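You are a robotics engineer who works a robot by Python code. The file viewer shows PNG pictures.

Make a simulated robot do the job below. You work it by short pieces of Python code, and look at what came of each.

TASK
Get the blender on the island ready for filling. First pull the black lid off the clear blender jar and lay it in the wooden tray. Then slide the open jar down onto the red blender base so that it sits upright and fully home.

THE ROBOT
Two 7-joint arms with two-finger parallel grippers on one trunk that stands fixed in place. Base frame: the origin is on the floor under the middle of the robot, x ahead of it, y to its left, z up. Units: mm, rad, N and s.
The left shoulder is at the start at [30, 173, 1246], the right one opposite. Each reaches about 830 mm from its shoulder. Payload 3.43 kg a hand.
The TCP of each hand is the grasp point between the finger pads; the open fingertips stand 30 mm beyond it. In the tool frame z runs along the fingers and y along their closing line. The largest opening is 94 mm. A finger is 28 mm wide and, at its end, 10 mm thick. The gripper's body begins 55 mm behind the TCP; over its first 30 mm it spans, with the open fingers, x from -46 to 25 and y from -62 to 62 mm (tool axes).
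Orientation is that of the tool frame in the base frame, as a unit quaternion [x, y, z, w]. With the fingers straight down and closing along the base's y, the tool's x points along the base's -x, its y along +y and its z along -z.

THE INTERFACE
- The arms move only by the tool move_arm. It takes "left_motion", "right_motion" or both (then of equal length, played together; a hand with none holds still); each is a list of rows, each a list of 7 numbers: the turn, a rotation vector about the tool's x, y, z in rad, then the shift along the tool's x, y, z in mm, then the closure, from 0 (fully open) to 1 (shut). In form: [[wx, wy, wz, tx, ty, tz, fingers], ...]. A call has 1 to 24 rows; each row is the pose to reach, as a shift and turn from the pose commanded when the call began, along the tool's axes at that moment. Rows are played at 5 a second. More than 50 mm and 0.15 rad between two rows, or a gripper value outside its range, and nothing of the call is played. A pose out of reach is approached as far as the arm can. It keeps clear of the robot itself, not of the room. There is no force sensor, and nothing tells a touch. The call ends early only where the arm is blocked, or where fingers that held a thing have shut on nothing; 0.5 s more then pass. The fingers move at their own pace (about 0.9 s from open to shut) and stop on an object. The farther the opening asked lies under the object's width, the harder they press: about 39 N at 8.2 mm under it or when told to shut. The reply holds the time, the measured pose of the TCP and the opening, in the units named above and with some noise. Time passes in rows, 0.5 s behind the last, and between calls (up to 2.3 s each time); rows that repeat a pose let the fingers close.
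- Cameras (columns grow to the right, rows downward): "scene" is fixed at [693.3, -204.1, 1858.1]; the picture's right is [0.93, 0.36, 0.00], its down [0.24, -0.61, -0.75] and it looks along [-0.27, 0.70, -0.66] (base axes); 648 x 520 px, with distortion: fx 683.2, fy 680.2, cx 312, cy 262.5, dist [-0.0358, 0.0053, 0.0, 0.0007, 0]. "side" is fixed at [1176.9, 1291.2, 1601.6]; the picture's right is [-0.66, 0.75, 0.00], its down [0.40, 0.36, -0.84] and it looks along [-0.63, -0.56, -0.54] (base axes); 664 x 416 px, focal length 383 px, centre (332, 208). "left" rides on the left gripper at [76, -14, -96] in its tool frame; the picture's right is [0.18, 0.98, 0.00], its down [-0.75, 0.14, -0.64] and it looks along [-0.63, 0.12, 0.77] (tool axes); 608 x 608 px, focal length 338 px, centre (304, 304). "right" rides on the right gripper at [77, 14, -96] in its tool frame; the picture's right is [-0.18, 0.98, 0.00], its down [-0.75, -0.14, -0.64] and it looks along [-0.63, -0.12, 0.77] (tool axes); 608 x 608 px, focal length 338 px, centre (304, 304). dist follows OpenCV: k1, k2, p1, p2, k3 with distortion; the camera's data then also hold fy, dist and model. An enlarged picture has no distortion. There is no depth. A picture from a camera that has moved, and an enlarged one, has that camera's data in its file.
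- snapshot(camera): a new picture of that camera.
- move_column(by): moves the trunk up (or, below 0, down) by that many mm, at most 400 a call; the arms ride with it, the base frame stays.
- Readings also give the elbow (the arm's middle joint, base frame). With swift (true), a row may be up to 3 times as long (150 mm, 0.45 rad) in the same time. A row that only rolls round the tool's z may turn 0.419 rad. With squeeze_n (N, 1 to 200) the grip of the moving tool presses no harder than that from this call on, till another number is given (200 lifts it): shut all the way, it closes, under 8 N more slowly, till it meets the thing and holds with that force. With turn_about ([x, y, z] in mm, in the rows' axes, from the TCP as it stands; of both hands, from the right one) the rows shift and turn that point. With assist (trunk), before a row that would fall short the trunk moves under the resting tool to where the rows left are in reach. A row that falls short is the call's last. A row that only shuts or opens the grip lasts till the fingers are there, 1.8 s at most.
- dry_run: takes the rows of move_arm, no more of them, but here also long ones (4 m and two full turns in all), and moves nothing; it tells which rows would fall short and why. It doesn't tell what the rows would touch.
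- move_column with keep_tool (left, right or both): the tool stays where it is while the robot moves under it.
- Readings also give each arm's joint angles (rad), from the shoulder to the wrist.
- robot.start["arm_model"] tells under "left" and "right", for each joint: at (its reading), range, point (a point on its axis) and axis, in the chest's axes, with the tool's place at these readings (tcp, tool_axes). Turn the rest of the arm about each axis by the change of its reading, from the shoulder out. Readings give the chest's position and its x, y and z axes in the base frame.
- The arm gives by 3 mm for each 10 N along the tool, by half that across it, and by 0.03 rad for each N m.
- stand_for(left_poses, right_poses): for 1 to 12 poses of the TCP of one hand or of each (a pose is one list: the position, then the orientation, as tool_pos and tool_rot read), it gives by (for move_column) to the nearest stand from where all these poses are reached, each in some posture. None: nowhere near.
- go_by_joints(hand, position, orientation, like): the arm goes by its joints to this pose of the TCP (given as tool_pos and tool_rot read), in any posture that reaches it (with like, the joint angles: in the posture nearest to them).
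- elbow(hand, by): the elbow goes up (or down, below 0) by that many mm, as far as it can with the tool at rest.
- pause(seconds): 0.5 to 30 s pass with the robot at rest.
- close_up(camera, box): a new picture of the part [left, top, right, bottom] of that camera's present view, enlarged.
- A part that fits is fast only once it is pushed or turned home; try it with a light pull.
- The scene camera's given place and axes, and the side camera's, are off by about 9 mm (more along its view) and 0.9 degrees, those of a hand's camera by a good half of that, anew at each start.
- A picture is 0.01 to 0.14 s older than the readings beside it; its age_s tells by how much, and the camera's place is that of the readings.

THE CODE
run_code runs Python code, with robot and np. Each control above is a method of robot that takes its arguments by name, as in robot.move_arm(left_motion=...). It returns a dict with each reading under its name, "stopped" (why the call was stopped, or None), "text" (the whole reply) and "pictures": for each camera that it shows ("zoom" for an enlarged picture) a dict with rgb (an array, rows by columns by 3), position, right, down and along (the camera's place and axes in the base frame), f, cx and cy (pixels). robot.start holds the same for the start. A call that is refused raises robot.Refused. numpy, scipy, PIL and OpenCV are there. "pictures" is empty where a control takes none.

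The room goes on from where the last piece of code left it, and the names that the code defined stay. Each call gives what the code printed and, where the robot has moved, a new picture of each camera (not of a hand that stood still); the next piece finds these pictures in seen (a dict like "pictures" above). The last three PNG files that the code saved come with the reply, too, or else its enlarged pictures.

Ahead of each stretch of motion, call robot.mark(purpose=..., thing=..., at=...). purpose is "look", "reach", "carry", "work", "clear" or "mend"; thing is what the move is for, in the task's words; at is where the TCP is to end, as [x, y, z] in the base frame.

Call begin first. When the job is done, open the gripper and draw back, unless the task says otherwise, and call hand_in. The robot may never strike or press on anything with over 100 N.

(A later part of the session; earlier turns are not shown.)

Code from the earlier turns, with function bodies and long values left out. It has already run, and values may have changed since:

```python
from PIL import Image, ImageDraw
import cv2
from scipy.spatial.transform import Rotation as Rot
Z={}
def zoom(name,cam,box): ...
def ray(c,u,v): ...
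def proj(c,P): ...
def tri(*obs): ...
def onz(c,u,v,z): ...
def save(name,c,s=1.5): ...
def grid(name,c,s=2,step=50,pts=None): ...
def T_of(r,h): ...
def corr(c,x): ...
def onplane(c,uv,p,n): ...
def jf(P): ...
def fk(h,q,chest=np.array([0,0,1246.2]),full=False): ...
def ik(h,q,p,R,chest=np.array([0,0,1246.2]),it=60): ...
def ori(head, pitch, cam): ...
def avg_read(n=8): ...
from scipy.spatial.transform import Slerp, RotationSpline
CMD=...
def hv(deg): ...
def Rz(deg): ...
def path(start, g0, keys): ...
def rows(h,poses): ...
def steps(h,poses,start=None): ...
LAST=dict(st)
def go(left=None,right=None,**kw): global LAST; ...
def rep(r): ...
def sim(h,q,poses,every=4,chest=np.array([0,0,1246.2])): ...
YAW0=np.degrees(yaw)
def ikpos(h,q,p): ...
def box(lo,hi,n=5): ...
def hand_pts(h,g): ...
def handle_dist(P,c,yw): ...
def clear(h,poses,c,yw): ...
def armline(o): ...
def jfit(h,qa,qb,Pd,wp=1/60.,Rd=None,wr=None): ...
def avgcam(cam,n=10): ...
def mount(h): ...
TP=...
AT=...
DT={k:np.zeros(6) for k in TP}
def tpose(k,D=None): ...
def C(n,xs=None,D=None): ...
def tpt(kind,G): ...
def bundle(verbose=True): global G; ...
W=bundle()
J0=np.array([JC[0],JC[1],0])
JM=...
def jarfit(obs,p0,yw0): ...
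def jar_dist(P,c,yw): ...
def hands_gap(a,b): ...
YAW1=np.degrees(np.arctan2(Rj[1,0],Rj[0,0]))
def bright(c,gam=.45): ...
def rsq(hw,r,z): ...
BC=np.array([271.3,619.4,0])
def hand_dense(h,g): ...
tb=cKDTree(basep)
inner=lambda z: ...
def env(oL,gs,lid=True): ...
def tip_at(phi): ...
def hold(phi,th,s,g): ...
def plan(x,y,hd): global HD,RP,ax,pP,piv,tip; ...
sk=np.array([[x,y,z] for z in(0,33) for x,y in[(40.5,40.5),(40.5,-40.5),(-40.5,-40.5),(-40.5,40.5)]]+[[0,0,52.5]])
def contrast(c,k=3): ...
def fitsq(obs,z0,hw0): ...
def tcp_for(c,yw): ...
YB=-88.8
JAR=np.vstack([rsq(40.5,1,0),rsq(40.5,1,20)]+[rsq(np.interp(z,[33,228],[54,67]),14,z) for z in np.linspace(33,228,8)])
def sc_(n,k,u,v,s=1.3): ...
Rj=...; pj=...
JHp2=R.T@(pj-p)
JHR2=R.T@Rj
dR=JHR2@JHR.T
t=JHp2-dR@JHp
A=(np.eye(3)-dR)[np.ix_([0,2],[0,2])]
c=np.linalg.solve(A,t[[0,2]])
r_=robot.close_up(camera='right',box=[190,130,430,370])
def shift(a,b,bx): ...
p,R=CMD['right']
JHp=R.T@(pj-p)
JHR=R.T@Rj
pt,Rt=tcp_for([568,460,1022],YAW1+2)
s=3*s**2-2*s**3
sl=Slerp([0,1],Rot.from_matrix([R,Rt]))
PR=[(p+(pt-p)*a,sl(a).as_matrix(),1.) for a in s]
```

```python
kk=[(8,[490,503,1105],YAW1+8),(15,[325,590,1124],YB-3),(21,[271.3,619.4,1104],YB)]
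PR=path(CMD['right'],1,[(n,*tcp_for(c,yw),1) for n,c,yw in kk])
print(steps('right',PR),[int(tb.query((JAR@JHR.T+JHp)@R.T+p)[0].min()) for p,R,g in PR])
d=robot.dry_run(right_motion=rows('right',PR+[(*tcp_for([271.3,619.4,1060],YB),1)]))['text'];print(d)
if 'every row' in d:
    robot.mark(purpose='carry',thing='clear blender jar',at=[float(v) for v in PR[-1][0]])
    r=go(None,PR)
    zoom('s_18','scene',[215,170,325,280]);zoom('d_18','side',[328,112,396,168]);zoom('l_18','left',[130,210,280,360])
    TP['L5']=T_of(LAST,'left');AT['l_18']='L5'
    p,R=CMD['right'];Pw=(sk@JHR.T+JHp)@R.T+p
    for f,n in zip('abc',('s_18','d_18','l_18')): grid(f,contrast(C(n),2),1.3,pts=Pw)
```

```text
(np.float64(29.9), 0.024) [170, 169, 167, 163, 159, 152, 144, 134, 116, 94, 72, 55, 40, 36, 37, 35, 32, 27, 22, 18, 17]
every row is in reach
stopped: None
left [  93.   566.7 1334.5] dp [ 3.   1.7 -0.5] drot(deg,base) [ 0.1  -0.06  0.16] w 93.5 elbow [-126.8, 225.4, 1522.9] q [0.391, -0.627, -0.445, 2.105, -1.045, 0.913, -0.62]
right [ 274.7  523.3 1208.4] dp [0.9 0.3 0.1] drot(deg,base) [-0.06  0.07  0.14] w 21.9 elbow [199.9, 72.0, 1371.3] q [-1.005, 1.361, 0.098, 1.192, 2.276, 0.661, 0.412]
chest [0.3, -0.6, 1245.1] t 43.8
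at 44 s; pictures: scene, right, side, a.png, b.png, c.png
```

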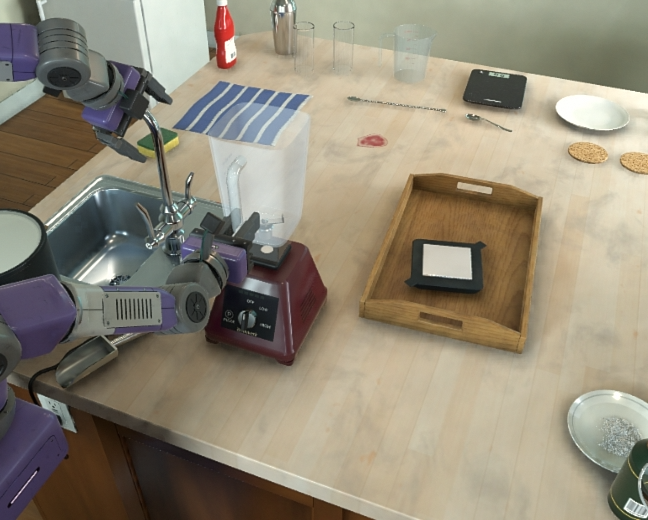

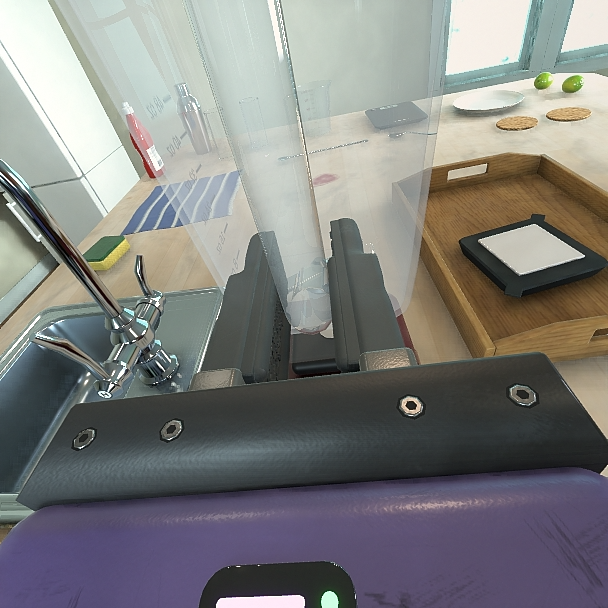

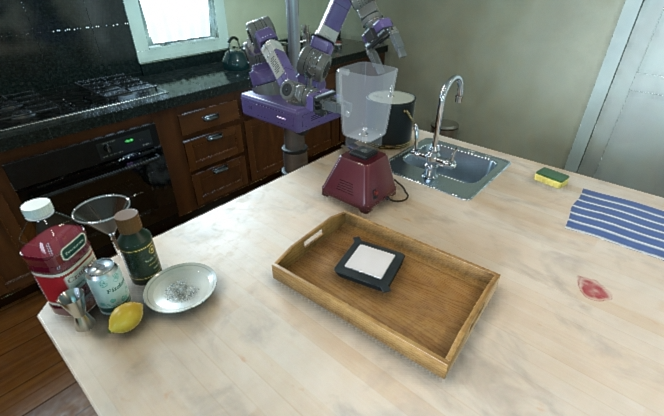

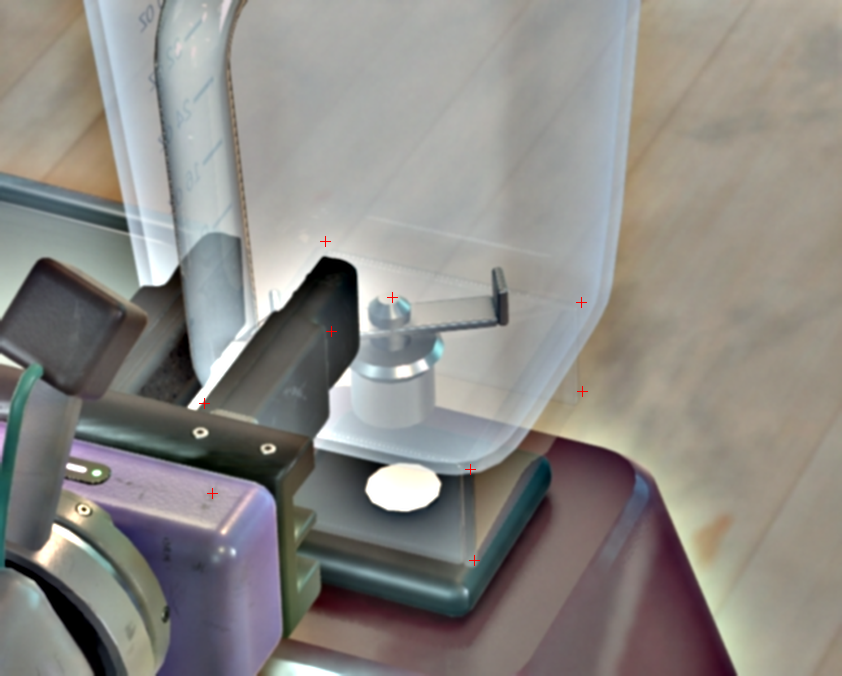

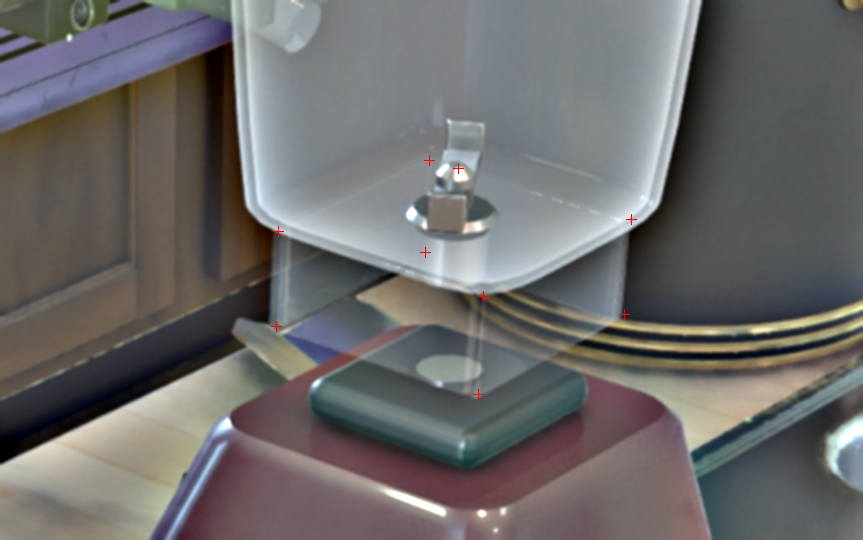

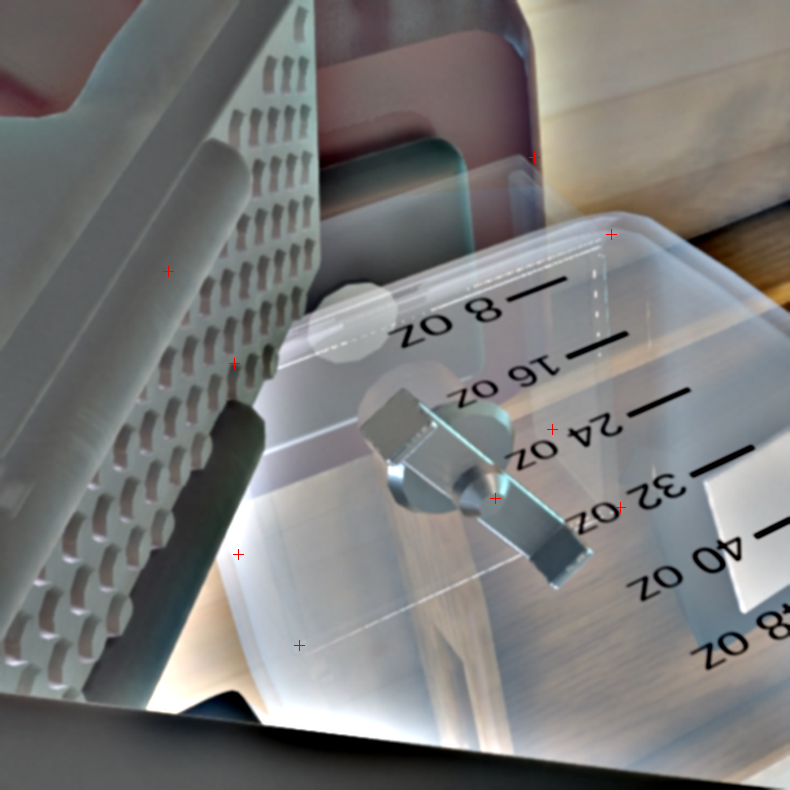

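```python
print('disc res',[(proj(C(n),W['disc'])[0]*1.3-uv).round(1) for n,uv in(('s_18',(403,487)),('d_18',(449,369)),('l_18',(353,322)))])
# remove the left camera's pointing error with the disc
o,d=ray(C('l_18'),353/1.3,322/1.3);v=W['disc']-o;DT['L5']=np.r_[0,0,0,v-d*(v@d)];print(DT['L5'])
zoom('r_19','right',[130,60,430,360]);TP['R5']=(CMD['right'][0]+[.6,.3,0],CMD['right'][1]);AT['r_19']='R5'
obs=[sc_('s_18','blade',389,301),sc_('d_18','blade',455,169),sc_('l_18','blade',486,494),sc_('s_18',[40.5,40.5,0],473,567),sc_('s_18',[-40.5,40.5,0],578,402),
sc_('d_18',[40.5,40.5,0],271,327),sc_('d_18',[-40.5,40.5,0],474,397),sc_('d_18',[-40.5,-40.5,0],621,316),sc_('l_18',[-40.5,-40.5,0],522,154),
sc_('l_18','m8a',566,279),sc_('l_18','m8b',508,299),sc_('l_18','m32a',754,448),sc_('l_18','m32b',692,476)]
pj,Rj=jarfit(obs,[271,619,1104],YB)
grid('a',contrast(C('r_19')),1.3,pts=[pj+Rj@JM[k] for k in('m48a','m48b','m8a','m8b','m32a','m32b','blade')])
zoom('d_19','side',[315,50,420,170]);zoom('s_19','scene',[185,90,335,280])
rim=rsq(67.5,15,224)@Rj.T+pj
grid('b',contrast(C('d_19'),2),1.3,pts=rim);grid('c',contrast(C('s_19'),2),1.3,pts=rim)
```

```text
disc res [array([0. , 0.8]), array([-0.3,  0.4]), array([-3. , -3.3])]
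[ 0.          0.          0.         -0.65305573 -0.35620415 -0.67050902]
bottom [ 270.5  617.  1102.7] tilt about x,y [-1.01  0.09] yaw -88.36 res [-0.2  0.7  0.2  0.4  0.6  0.9 -0.8 -0.1 -0.4 -0.4  0.6 -0.1  0.3  0.3 -0.7  0.4 -0.1  0.4  0.2 -0.   0.4  0.6 -0.5 -0.4 -0.2 -0. ]
at 44 s; pictures: a.png, b.png, c.png
```

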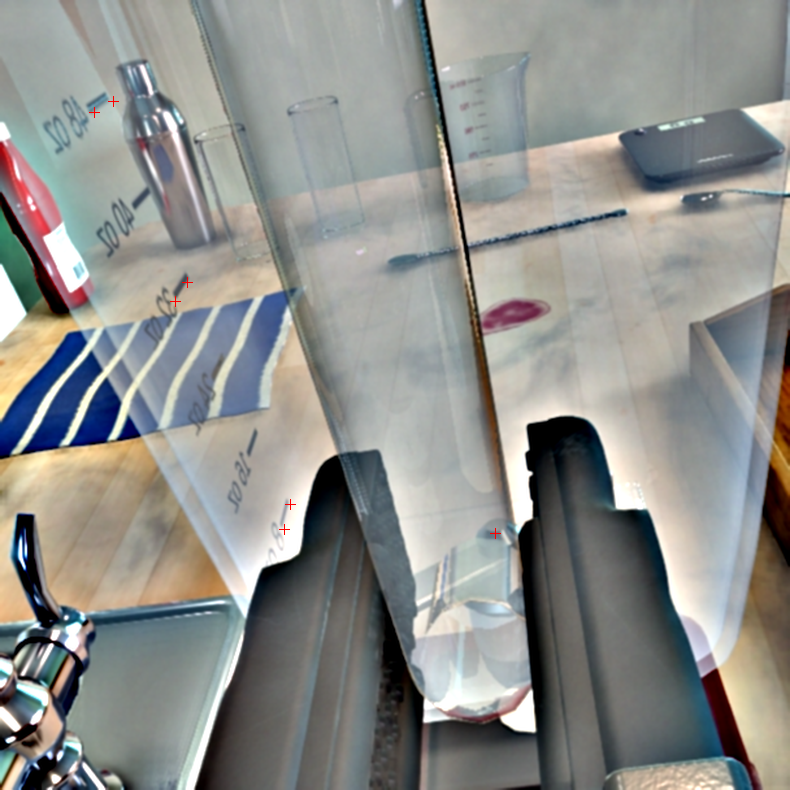

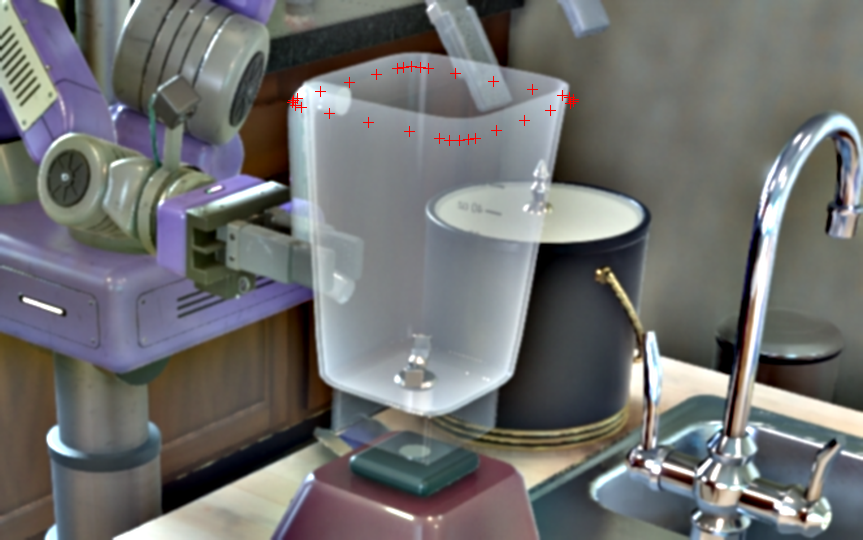

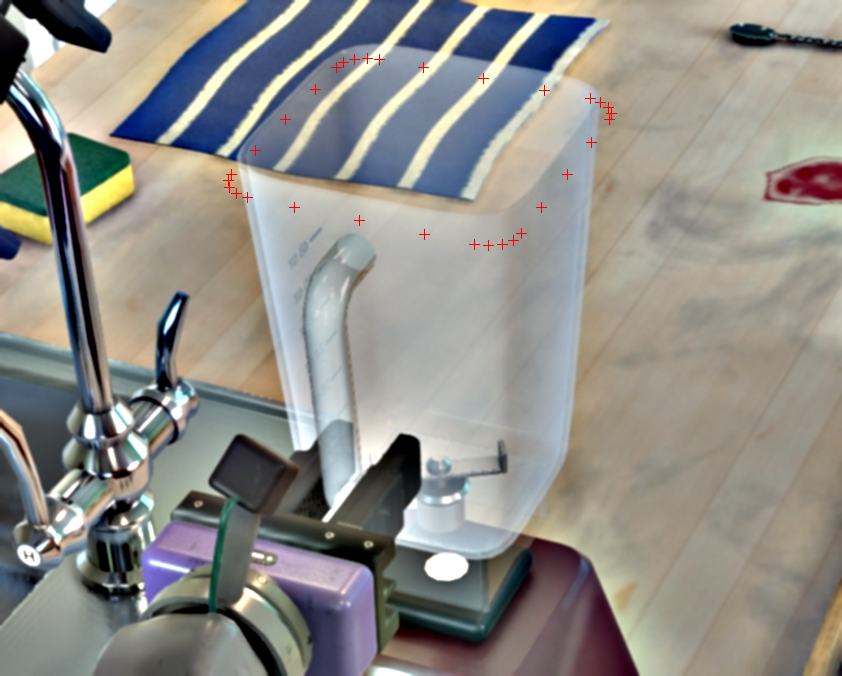

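```python
Rj=Rot.from_euler('x',-0.75,degrees=True).as_matrix()@Rz(-88.5)
p,R=CMD['right'];JHp=R.T@(pj+[0,.1,0]-p);JHR=R.T@Rj
PR=[(*tcp_for([271.3,619.4,z],YB),1.) for z in(1099,1094,1089.5,1086,1083,1080,1077,1075)]
robot.mark(purpose='carry',thing='clear blender jar',at=[float(v) for v in tcp_for([271.3,619.4,1070.5],YB)[0]])
r=go(None,PR)
def look(tag):
    zoom('s_'+tag,'scene',[215,180,325,290]);zoom('d_'+tag,'side',[328,118,396,174]);zoom('l_'+tag,'left',[130,210,280,360]);AT['l_'+tag]='L5'
    p,R=CMD['right'];Pw=(sk@JHR.T+JHp)@R.T+p
    for f,n in zip('abc',('s_','d_','l_')): grid(f,contrast(C(n+tag),2),1.3,pts=Pw)
look('20')
```

```text
stopped: None
left [  93.1  566.6 1334.5] dp [ 3.1  1.6 -0.5] drot(deg,base) [ 0.1  -0.06  0.16] w 93.5 elbow [-126.8, 225.4, 1522.9] q [0.391, -0.627, -0.445, 2.105, -1.045, 0.913, -0.62]
right [ 275.1  524.4 1179.2] dp [ 1.   0.5 -0.1] drot(deg,base) [-0.   -0.16 -0.24] w 21.9 elbow [199.7, 81.2, 1348.9] q [-1.0, 1.426, 0.098, 1.176, 2.323, 0.705, 0.342]
chest [0.4, -0.6, 1245.1] t 45.6
at 46 s; pictures: scene, right, side, a.png, b.png, c.png
```

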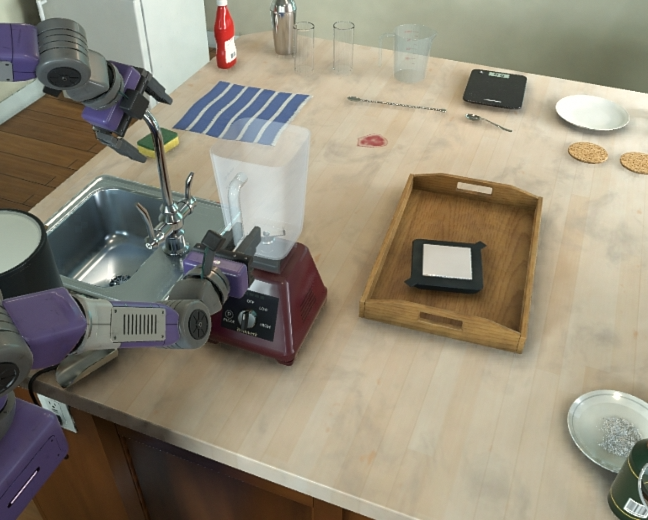

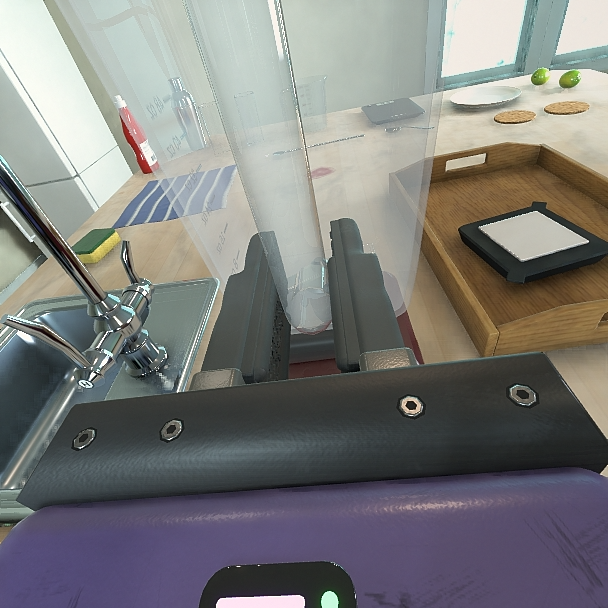

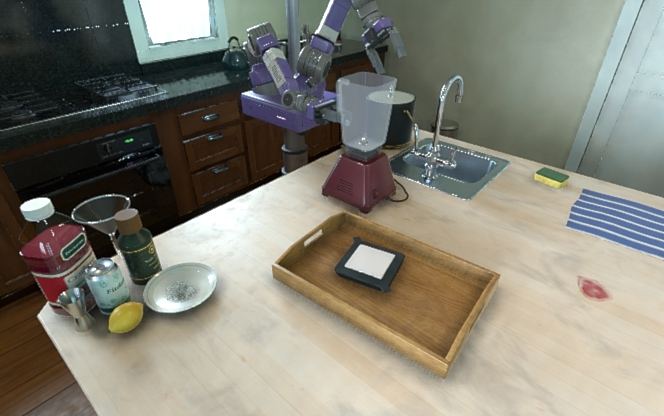

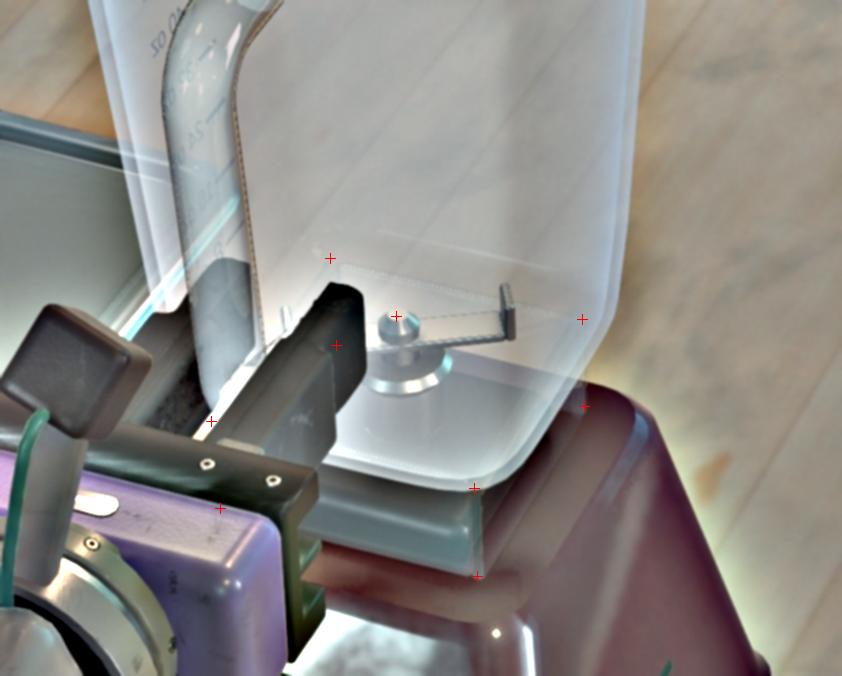

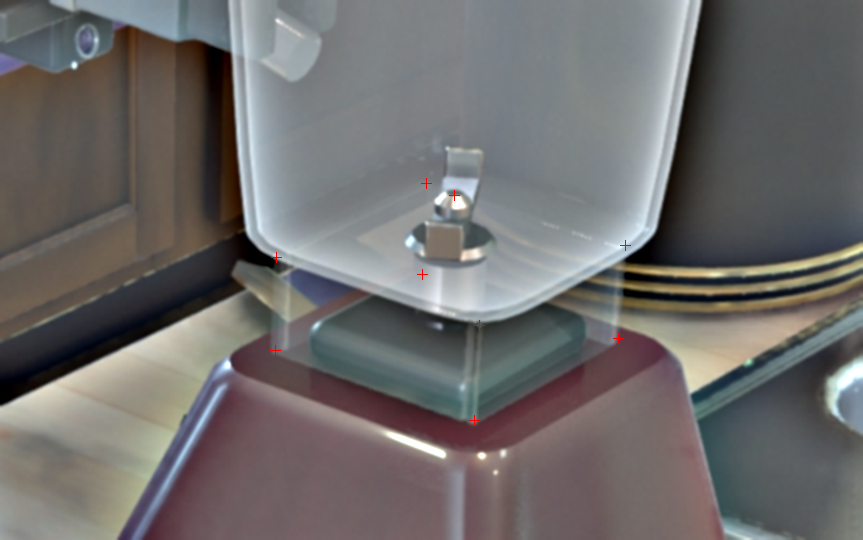

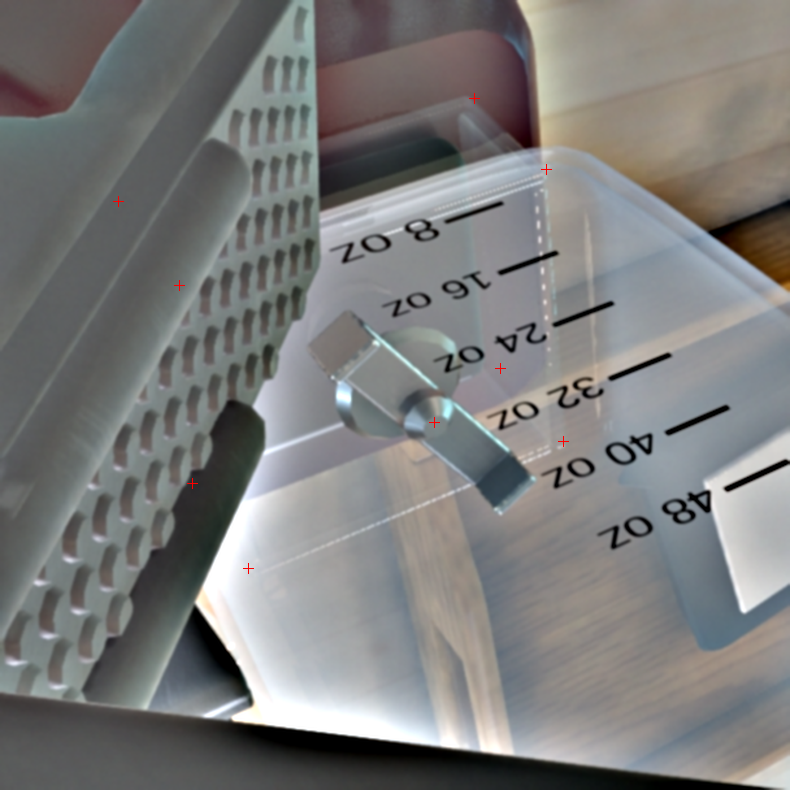

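```python
PR=[(*tcp_for([271.1,619.4,z],YB),1.) for z in(1073,1071,1069,1067.5,1066.5)]
robot.mark(purpose='work',thing='clear blender jar',at=[float(v) for v in PR[-1][0]])
r=go(None,PR);look('21')
```

```text
stopped: None
left [  93.1  566.1 1337. ] dp [3.1 1.1 2. ] drot(deg,base) [ 0.1  -0.06  0.16] w 93.5 elbow [-126.8, 225.4, 1522.9] q [0.391, -0.627, -0.445, 2.105, -1.047, 0.913, -0.62]
right [ 273.9  523.1 1176.2] dp [ 0.  -0.8  5.4] drot(deg,base) [ 0.74  0.14 -0.31] w 21.9 elbow [201.5, 82.6, 1348.1] q [-0.995, 1.44, 0.101, 1.175, 2.339, 0.726, 0.326]
chest [-0.0, 0.4, 1246.7] t 46.7
at 47 s; pictures: scene, right, side, a.png, b.png, c.png
```

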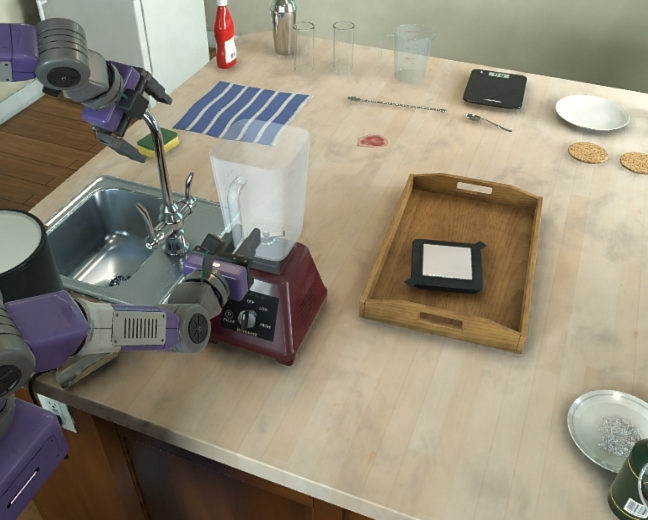

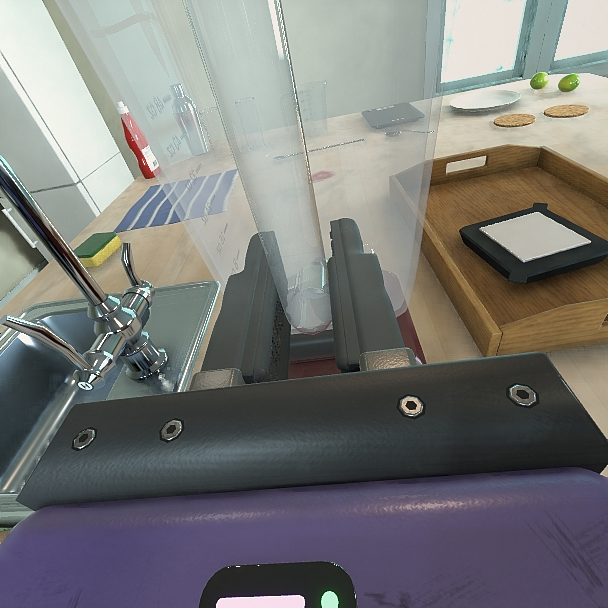

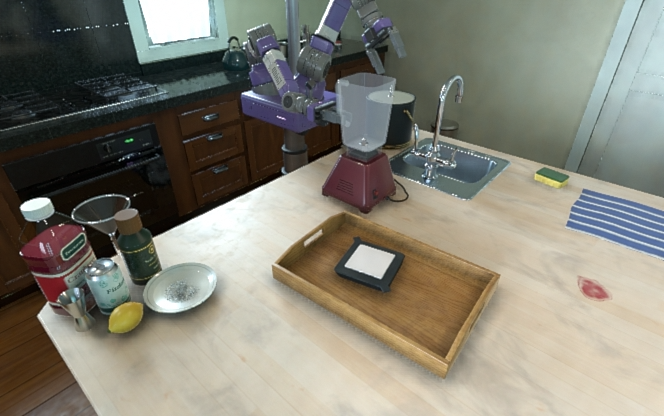

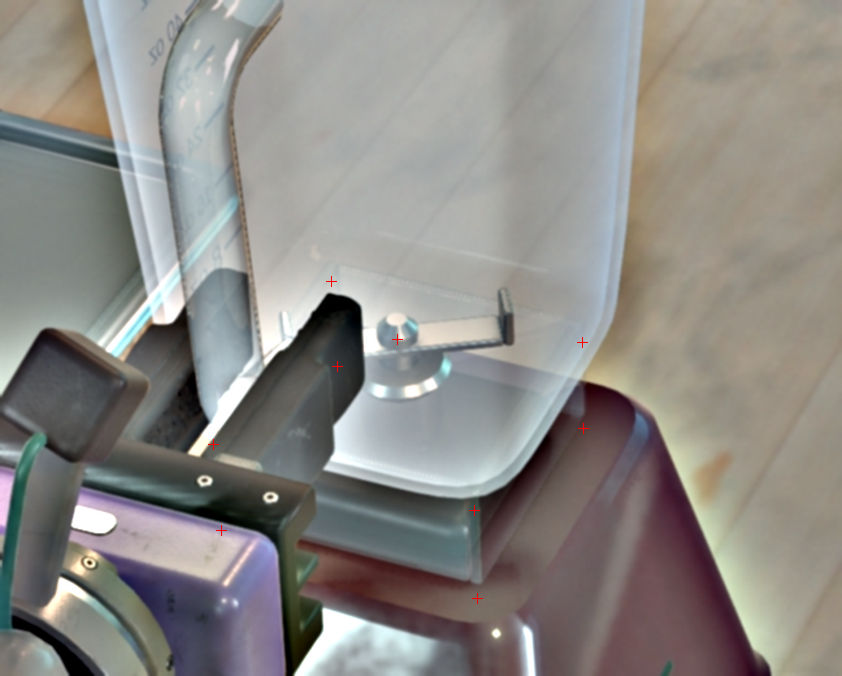

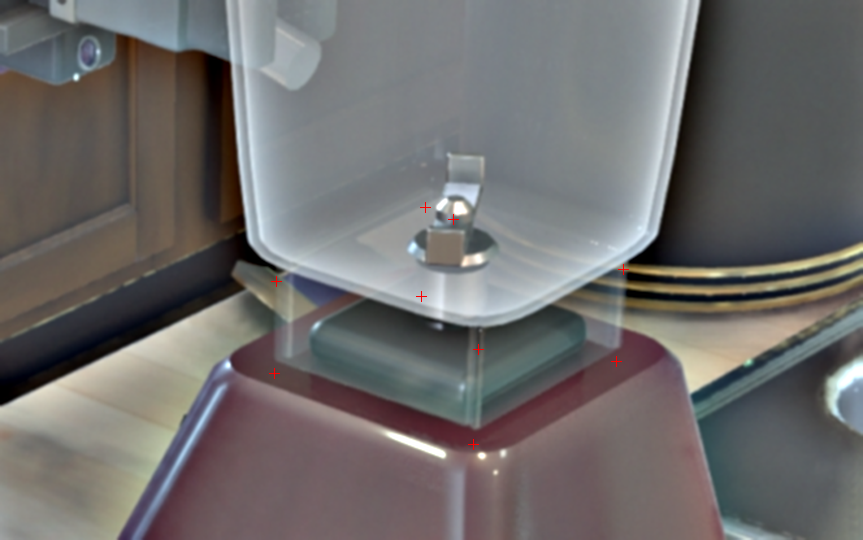

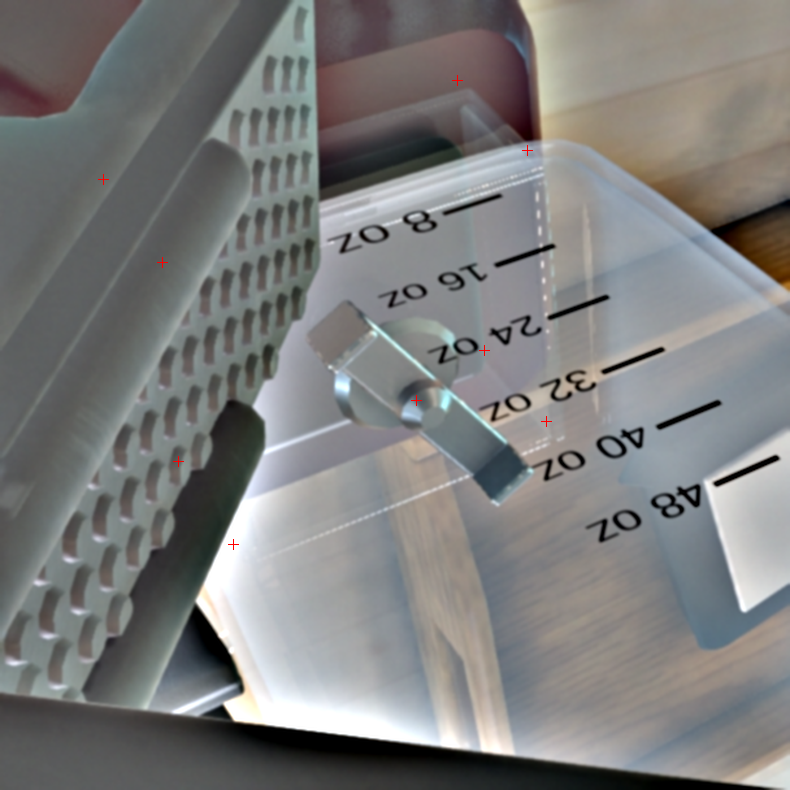

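```python
obs=[sc_('s_21','blade',397,319),sc_('d_21','blade',454,201),sc_('s_21',[40.5,40.5,0],480,585),
sc_('d_21',[40.5,40.5,0],277,361),sc_('d_21',[-40.5,40.5,0],474,428),sc_('d_21',[-40.5,-40.5,0],621,346)]
pj2,Rj2=jarfit(obs,[271,619,1072],YB)
def crop(name,n,bx,s,ptsets):
    c=C(n);im=Image.fromarray(bright(c,.6)['rgb']).crop(bx).resize((int((bx[2]-bx[0])*s),int((bx[3]-bx[1])*s)),Image.LANCZOS);d=ImageDraw.Draw(im)
    for P,col in ptsets:
        for u,v in proj(c,P):
            x,y=(u-bx[0])*s,(v-bx[1])*s;d.ellipse([x-1.5,y-1.5,x+1.5,y+1.5],fill=col)
    im.save(name+'.png')
top=lambda z:rsq(55.7,15,z)@Rz(1.3).T+BC
circ=lambda z,r=11:np.array([BC+r*hv(a)+[0,0,z] for a in range(0,360,30)])
crop('a','r_3',(30,10,340,210),3,[(top(1071.3),'yellow'),(circ(1086.8),'red')])
crop('b','d_base',(200,50,480,200),3.3,[(top(1071.3),'yellow'),(circ(1086.8),'red')])
zoom('d_22','side',[340,138,384,166])
crop('c','d_22',(0,0,664,416),1.4,[(top(1071.3),'yellow'),(rsq(40.5,.1,1071.3)@Rz(1.3).T+BC,'cyan')])
```

```text
bottom [ 271.7  620.8 1072.6] tilt about x,y [ 1.17 -0.13] yaw -89.56 res [ 0.5  1.1  0.1  0.7 -0.3 -0.8  0.  -0.4  0.1 -0.5  0.  -0.2]
at 47 s; pictures: a.png, b.png, c.png
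```

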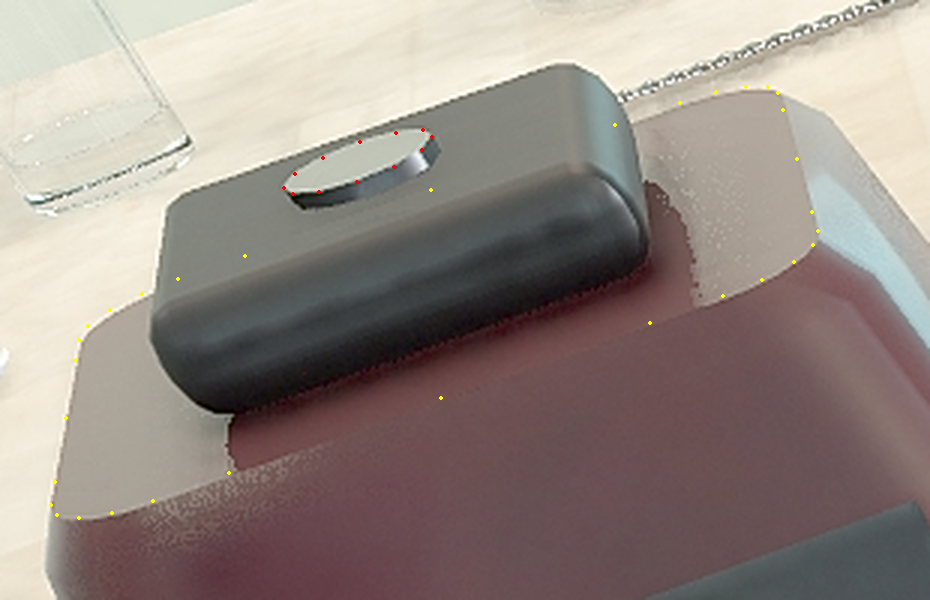

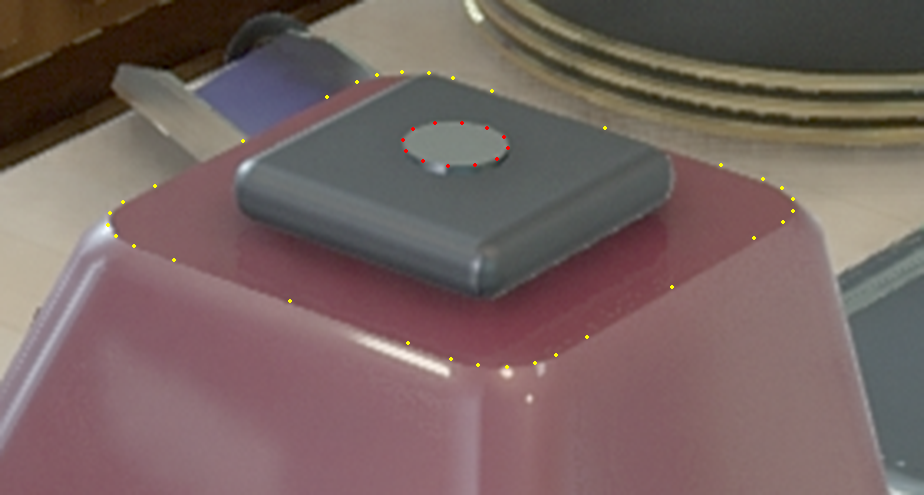

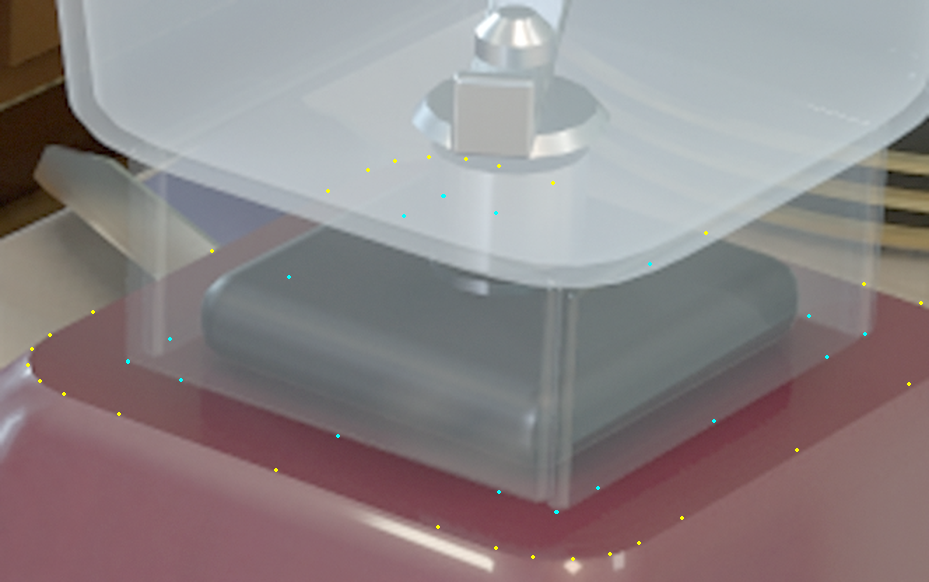

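```python
PR=[(*tcp_for([271.1,619.4,z],YB),1.) for z in(1069,1070.5,1071.5,1073,1074.5)]
robot.mark(purpose='work',thing='clear blender jar',at=[float(v) for v in PR[-1][0]])
r=go(None,PR);look('23')
zoom('d_24','side',[340,138,384,166])
crop('c','d_24',(0,0,664,416),1.4,[(top(1071.3),'yellow'),(rsq(40.5,.1,1071.3)@Rz(1.3).T+BC,'cyan')])
```

```text
stopped: None
left [  92.1  566.3 1335.2] dp [2.1 1.3 0.2] drot(deg,base) [ 0.1  -0.06  0.16] w 93.5 elbow [-126.8, 225.4, 1522.9] q [0.391, -0.627, -0.445, 2.105, -1.045, 0.913, -0.62]
right [ 273.6  523.8 1176.2] dp [-0.3 -0.1 -2.6] drot(deg,base) [-0.01  0.19  0.09] w 21.9 elbow [203.2, 78.6, 1351.3] q [-0.995, 1.433, 0.103, 1.173, 2.316, 0.709, 0.346]
chest [1.3, 0.9, 1246.5] t 47.8
at 48 s; pictures: scene, side, a.png, b.png, c.png
```

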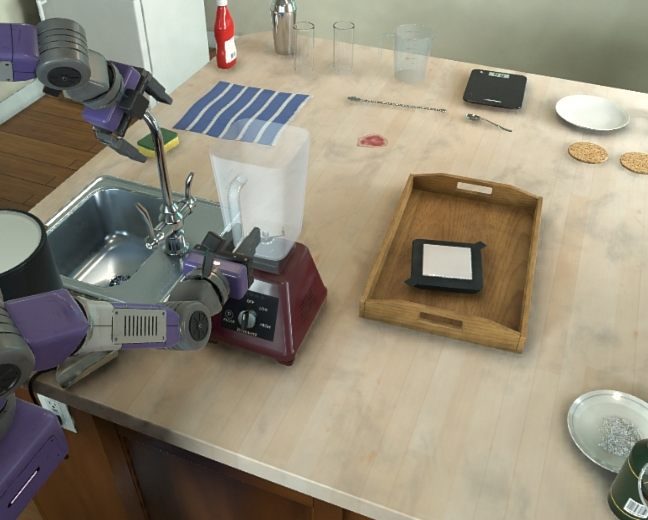

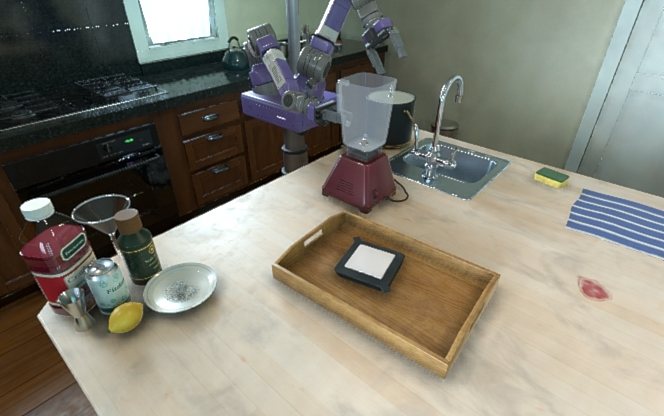

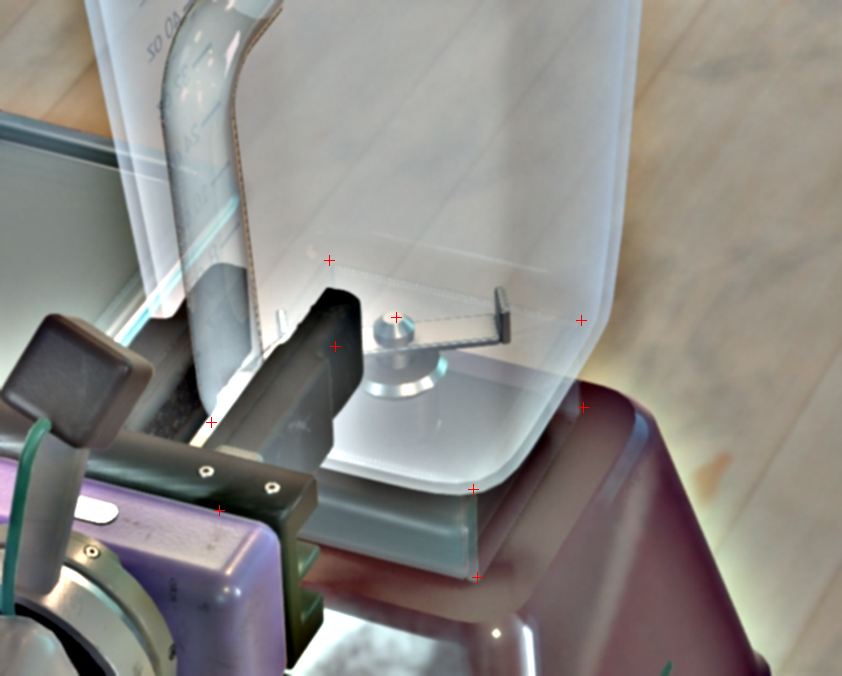

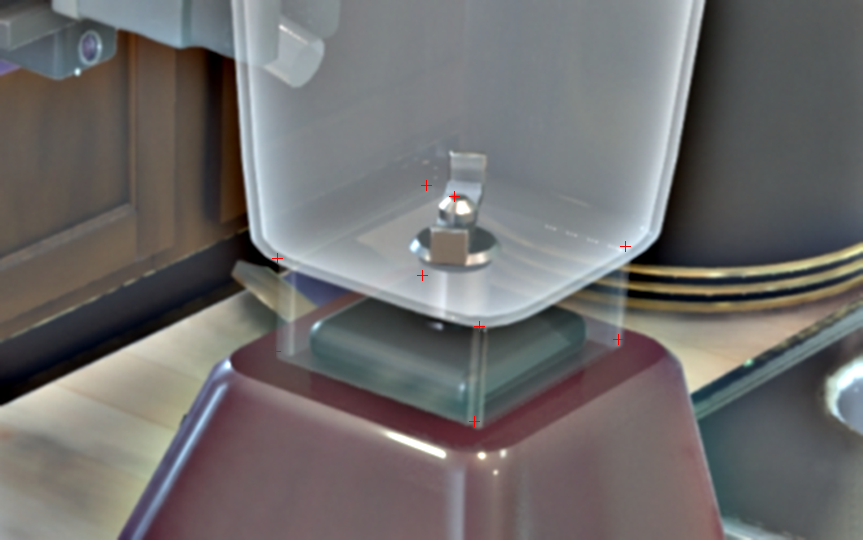

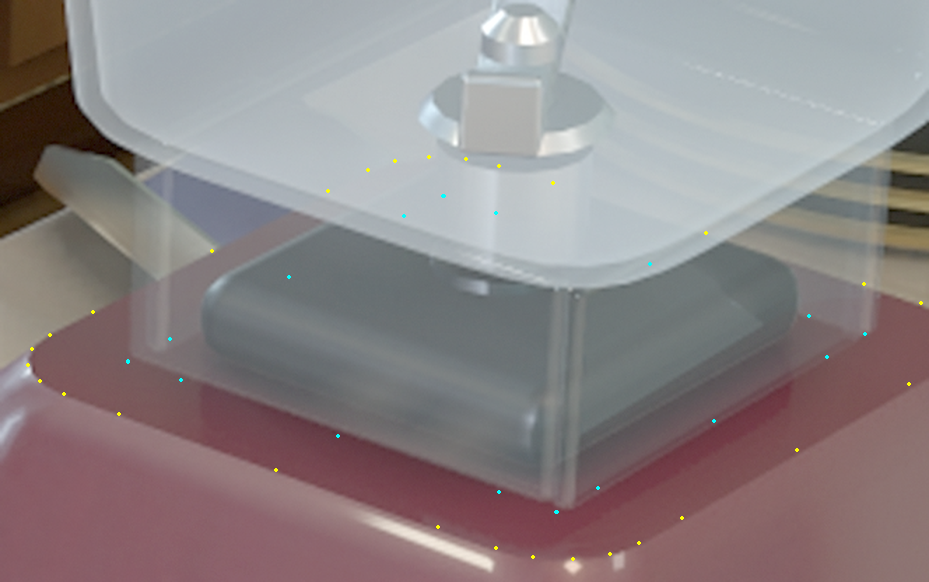

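```python
PR=[(*tcp_for([271.4,619.4,z],YB),1.) for z in(1072,1070,1069.3)]
robot.mark(purpose='work',thing='clear blender jar',at=[float(v) for v in PR[-1][0]])
r=go(None,PR)
p,R=CMD['right'];end=p-140*R[:,2]+[15,0,25]
PR=[(p,R,.3)]+path((p,R),.3,[(4,p-60*R[:,2]+[0,0,2],R,.1),(8,end,R,0.)])
robot.mark(purpose='clear',thing='clear blender jar',at=[float(v) for v in end])
r=go(None,PR)
zoom('d_25','side',[340,138,384,166]);zoom('s_25','scene',[222,212,312,290]);zoom('r_25','right',[150,0,450,300])
TP['R6']=T_of(LAST,'right');AT['r_25']='R6'
ov=[(top(1071.3),'yellow'),(rsq(40.5,.1,1071.3)@Rz(1.3).T+BC,'cyan')]
crop('a','d_25',(0,0,664,416),1.4,ov);crop('b','s_25',(0,0,648,520),1.4,ov);crop('c','r_25',(0,0,608,608),1.4,ov)
```

```text
stopped: None
left [  93.   564.9 1333.9] dp [ 3.  -0.1 -1.1] drot(deg,base) [ 0.1  -0.06  0.16] w 93.5 elbow [-126.8, 225.4, 1522.9] q [0.391, -0.625, -0.445, 2.105, -1.045, 0.913, -0.62]
right [ 273.3  522.9 1176.2] dp [-0.9 -1.   2.6] drot(deg,base) [0.62 0.14 0.04] w 21.9 elbow [206.5, 80.7, 1346.4] q [-0.993, 1.436, 0.105, 1.176, 2.325, 0.721, 0.333]
chest [1.4, 0.4, 1246.6] t 48.6
stopped: None
left [  92.8  564.8 1333.9] dp [ 2.8 -0.2 -1.1] drot(deg,base) [ 0.1  -0.06  0.16] w 93.5 elbow [-126.8, 225.4, 1522.9] q [0.391, -0.625, -0.445, 2.105, -1.045, 0.913, -0.62]
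right [ 294.2  384.8 1200.9] dp [ 0.8  0.7 -2.8] drot(deg,base) [ 0.11  0.08 -0.13] w 92.0 elbow [230.9, -2.3, 1435.4] q [-0.846, 1.079, 0.031, 1.784, 2.3, 0.969, 0.213]
chest [-0.7, -0.2, 1246.4] t 52.1
at 52 s; pictures: scene, right, side, a.png, b.png, c.png
```

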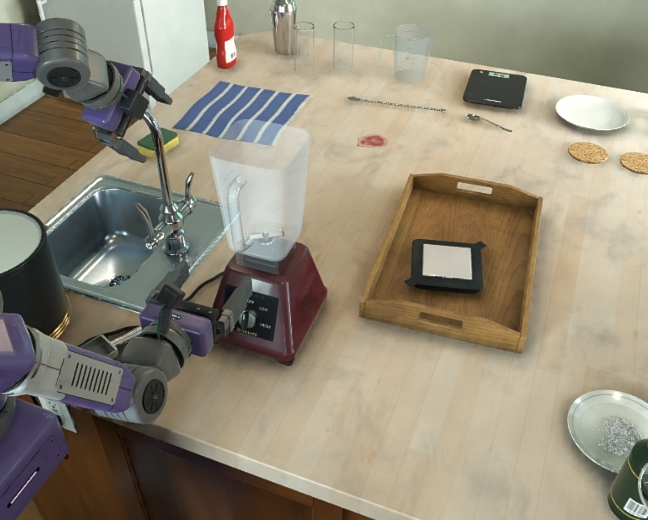

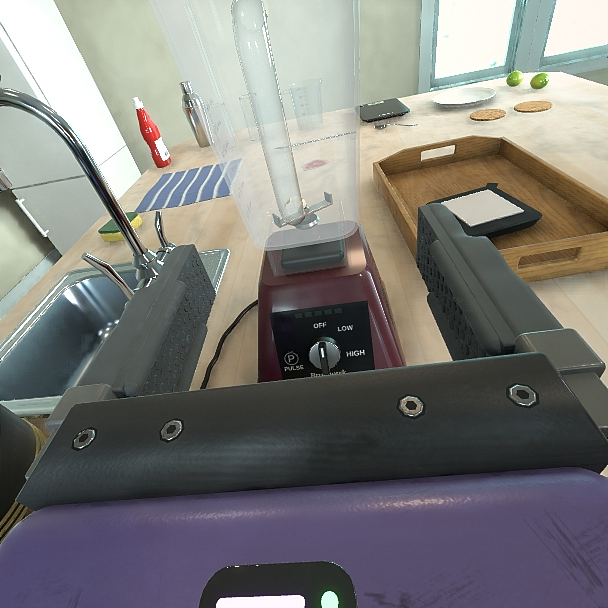

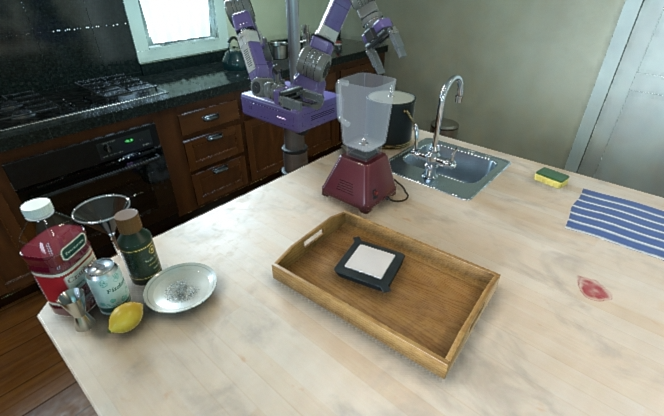

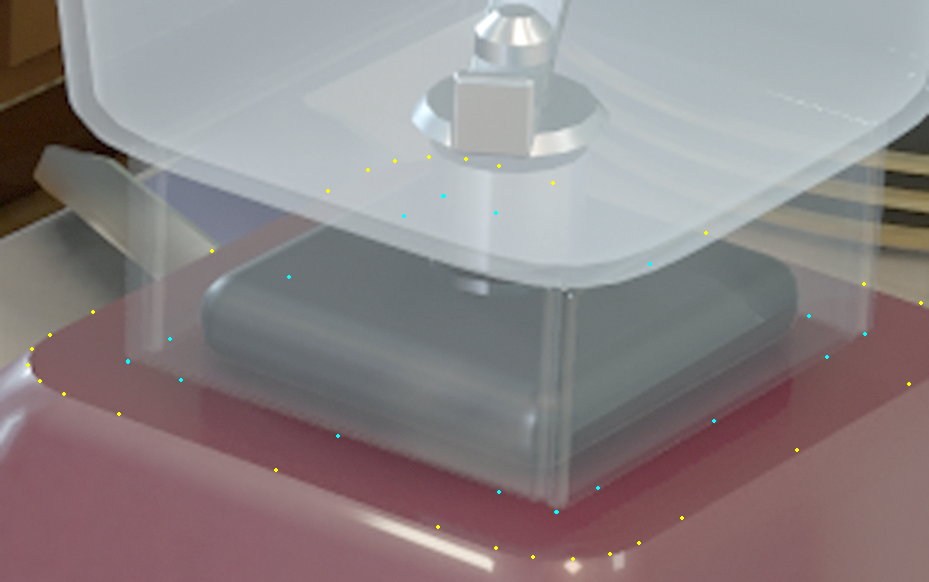

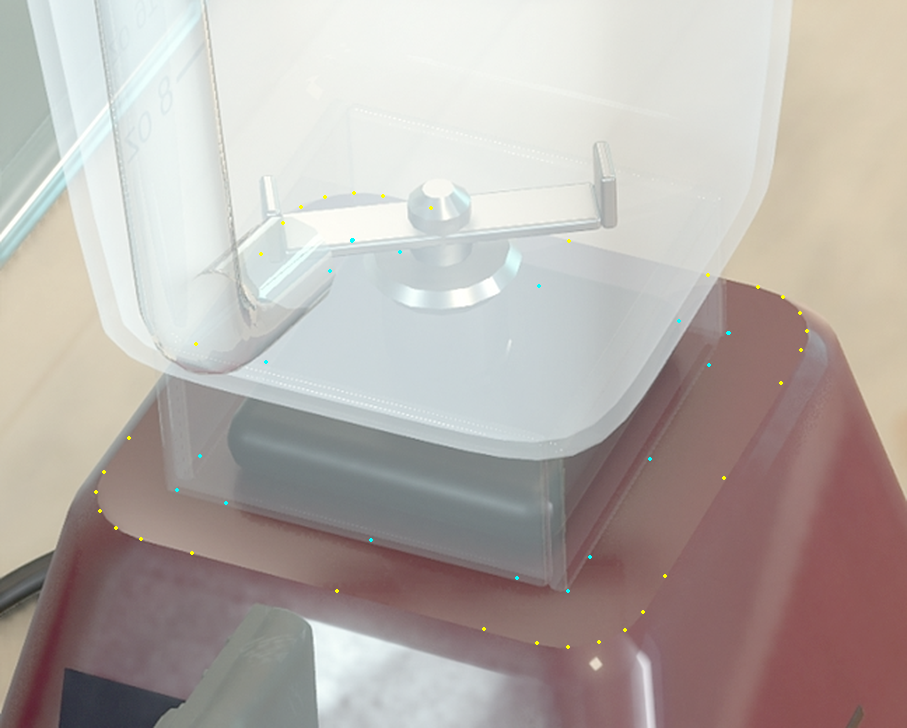

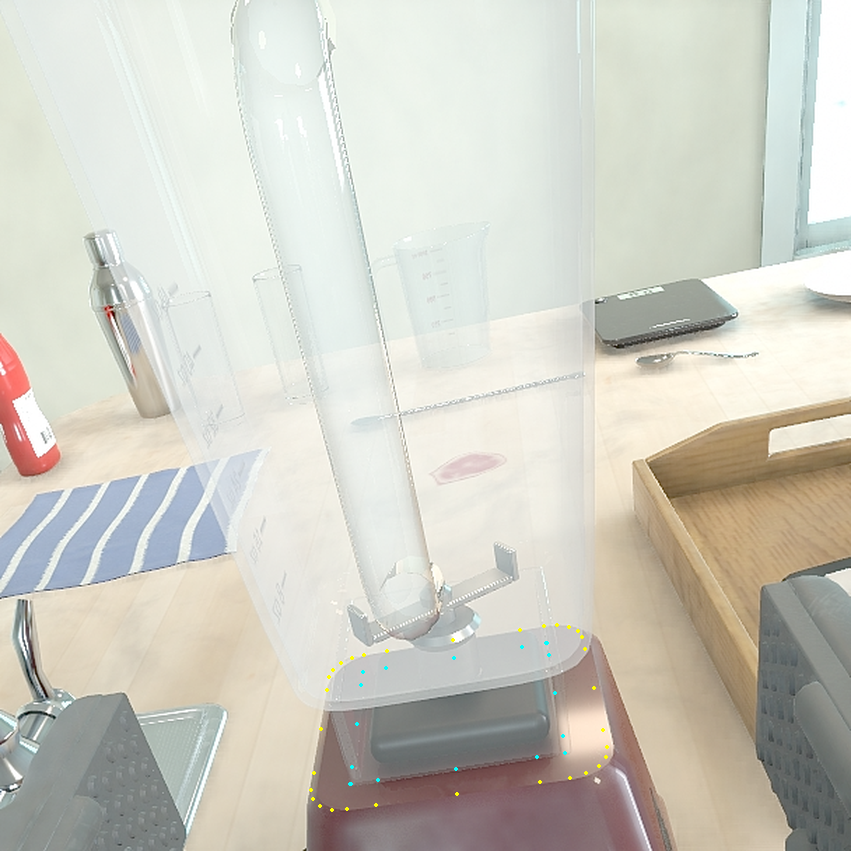

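Request:
hand_in()

```text
Handed in.
```

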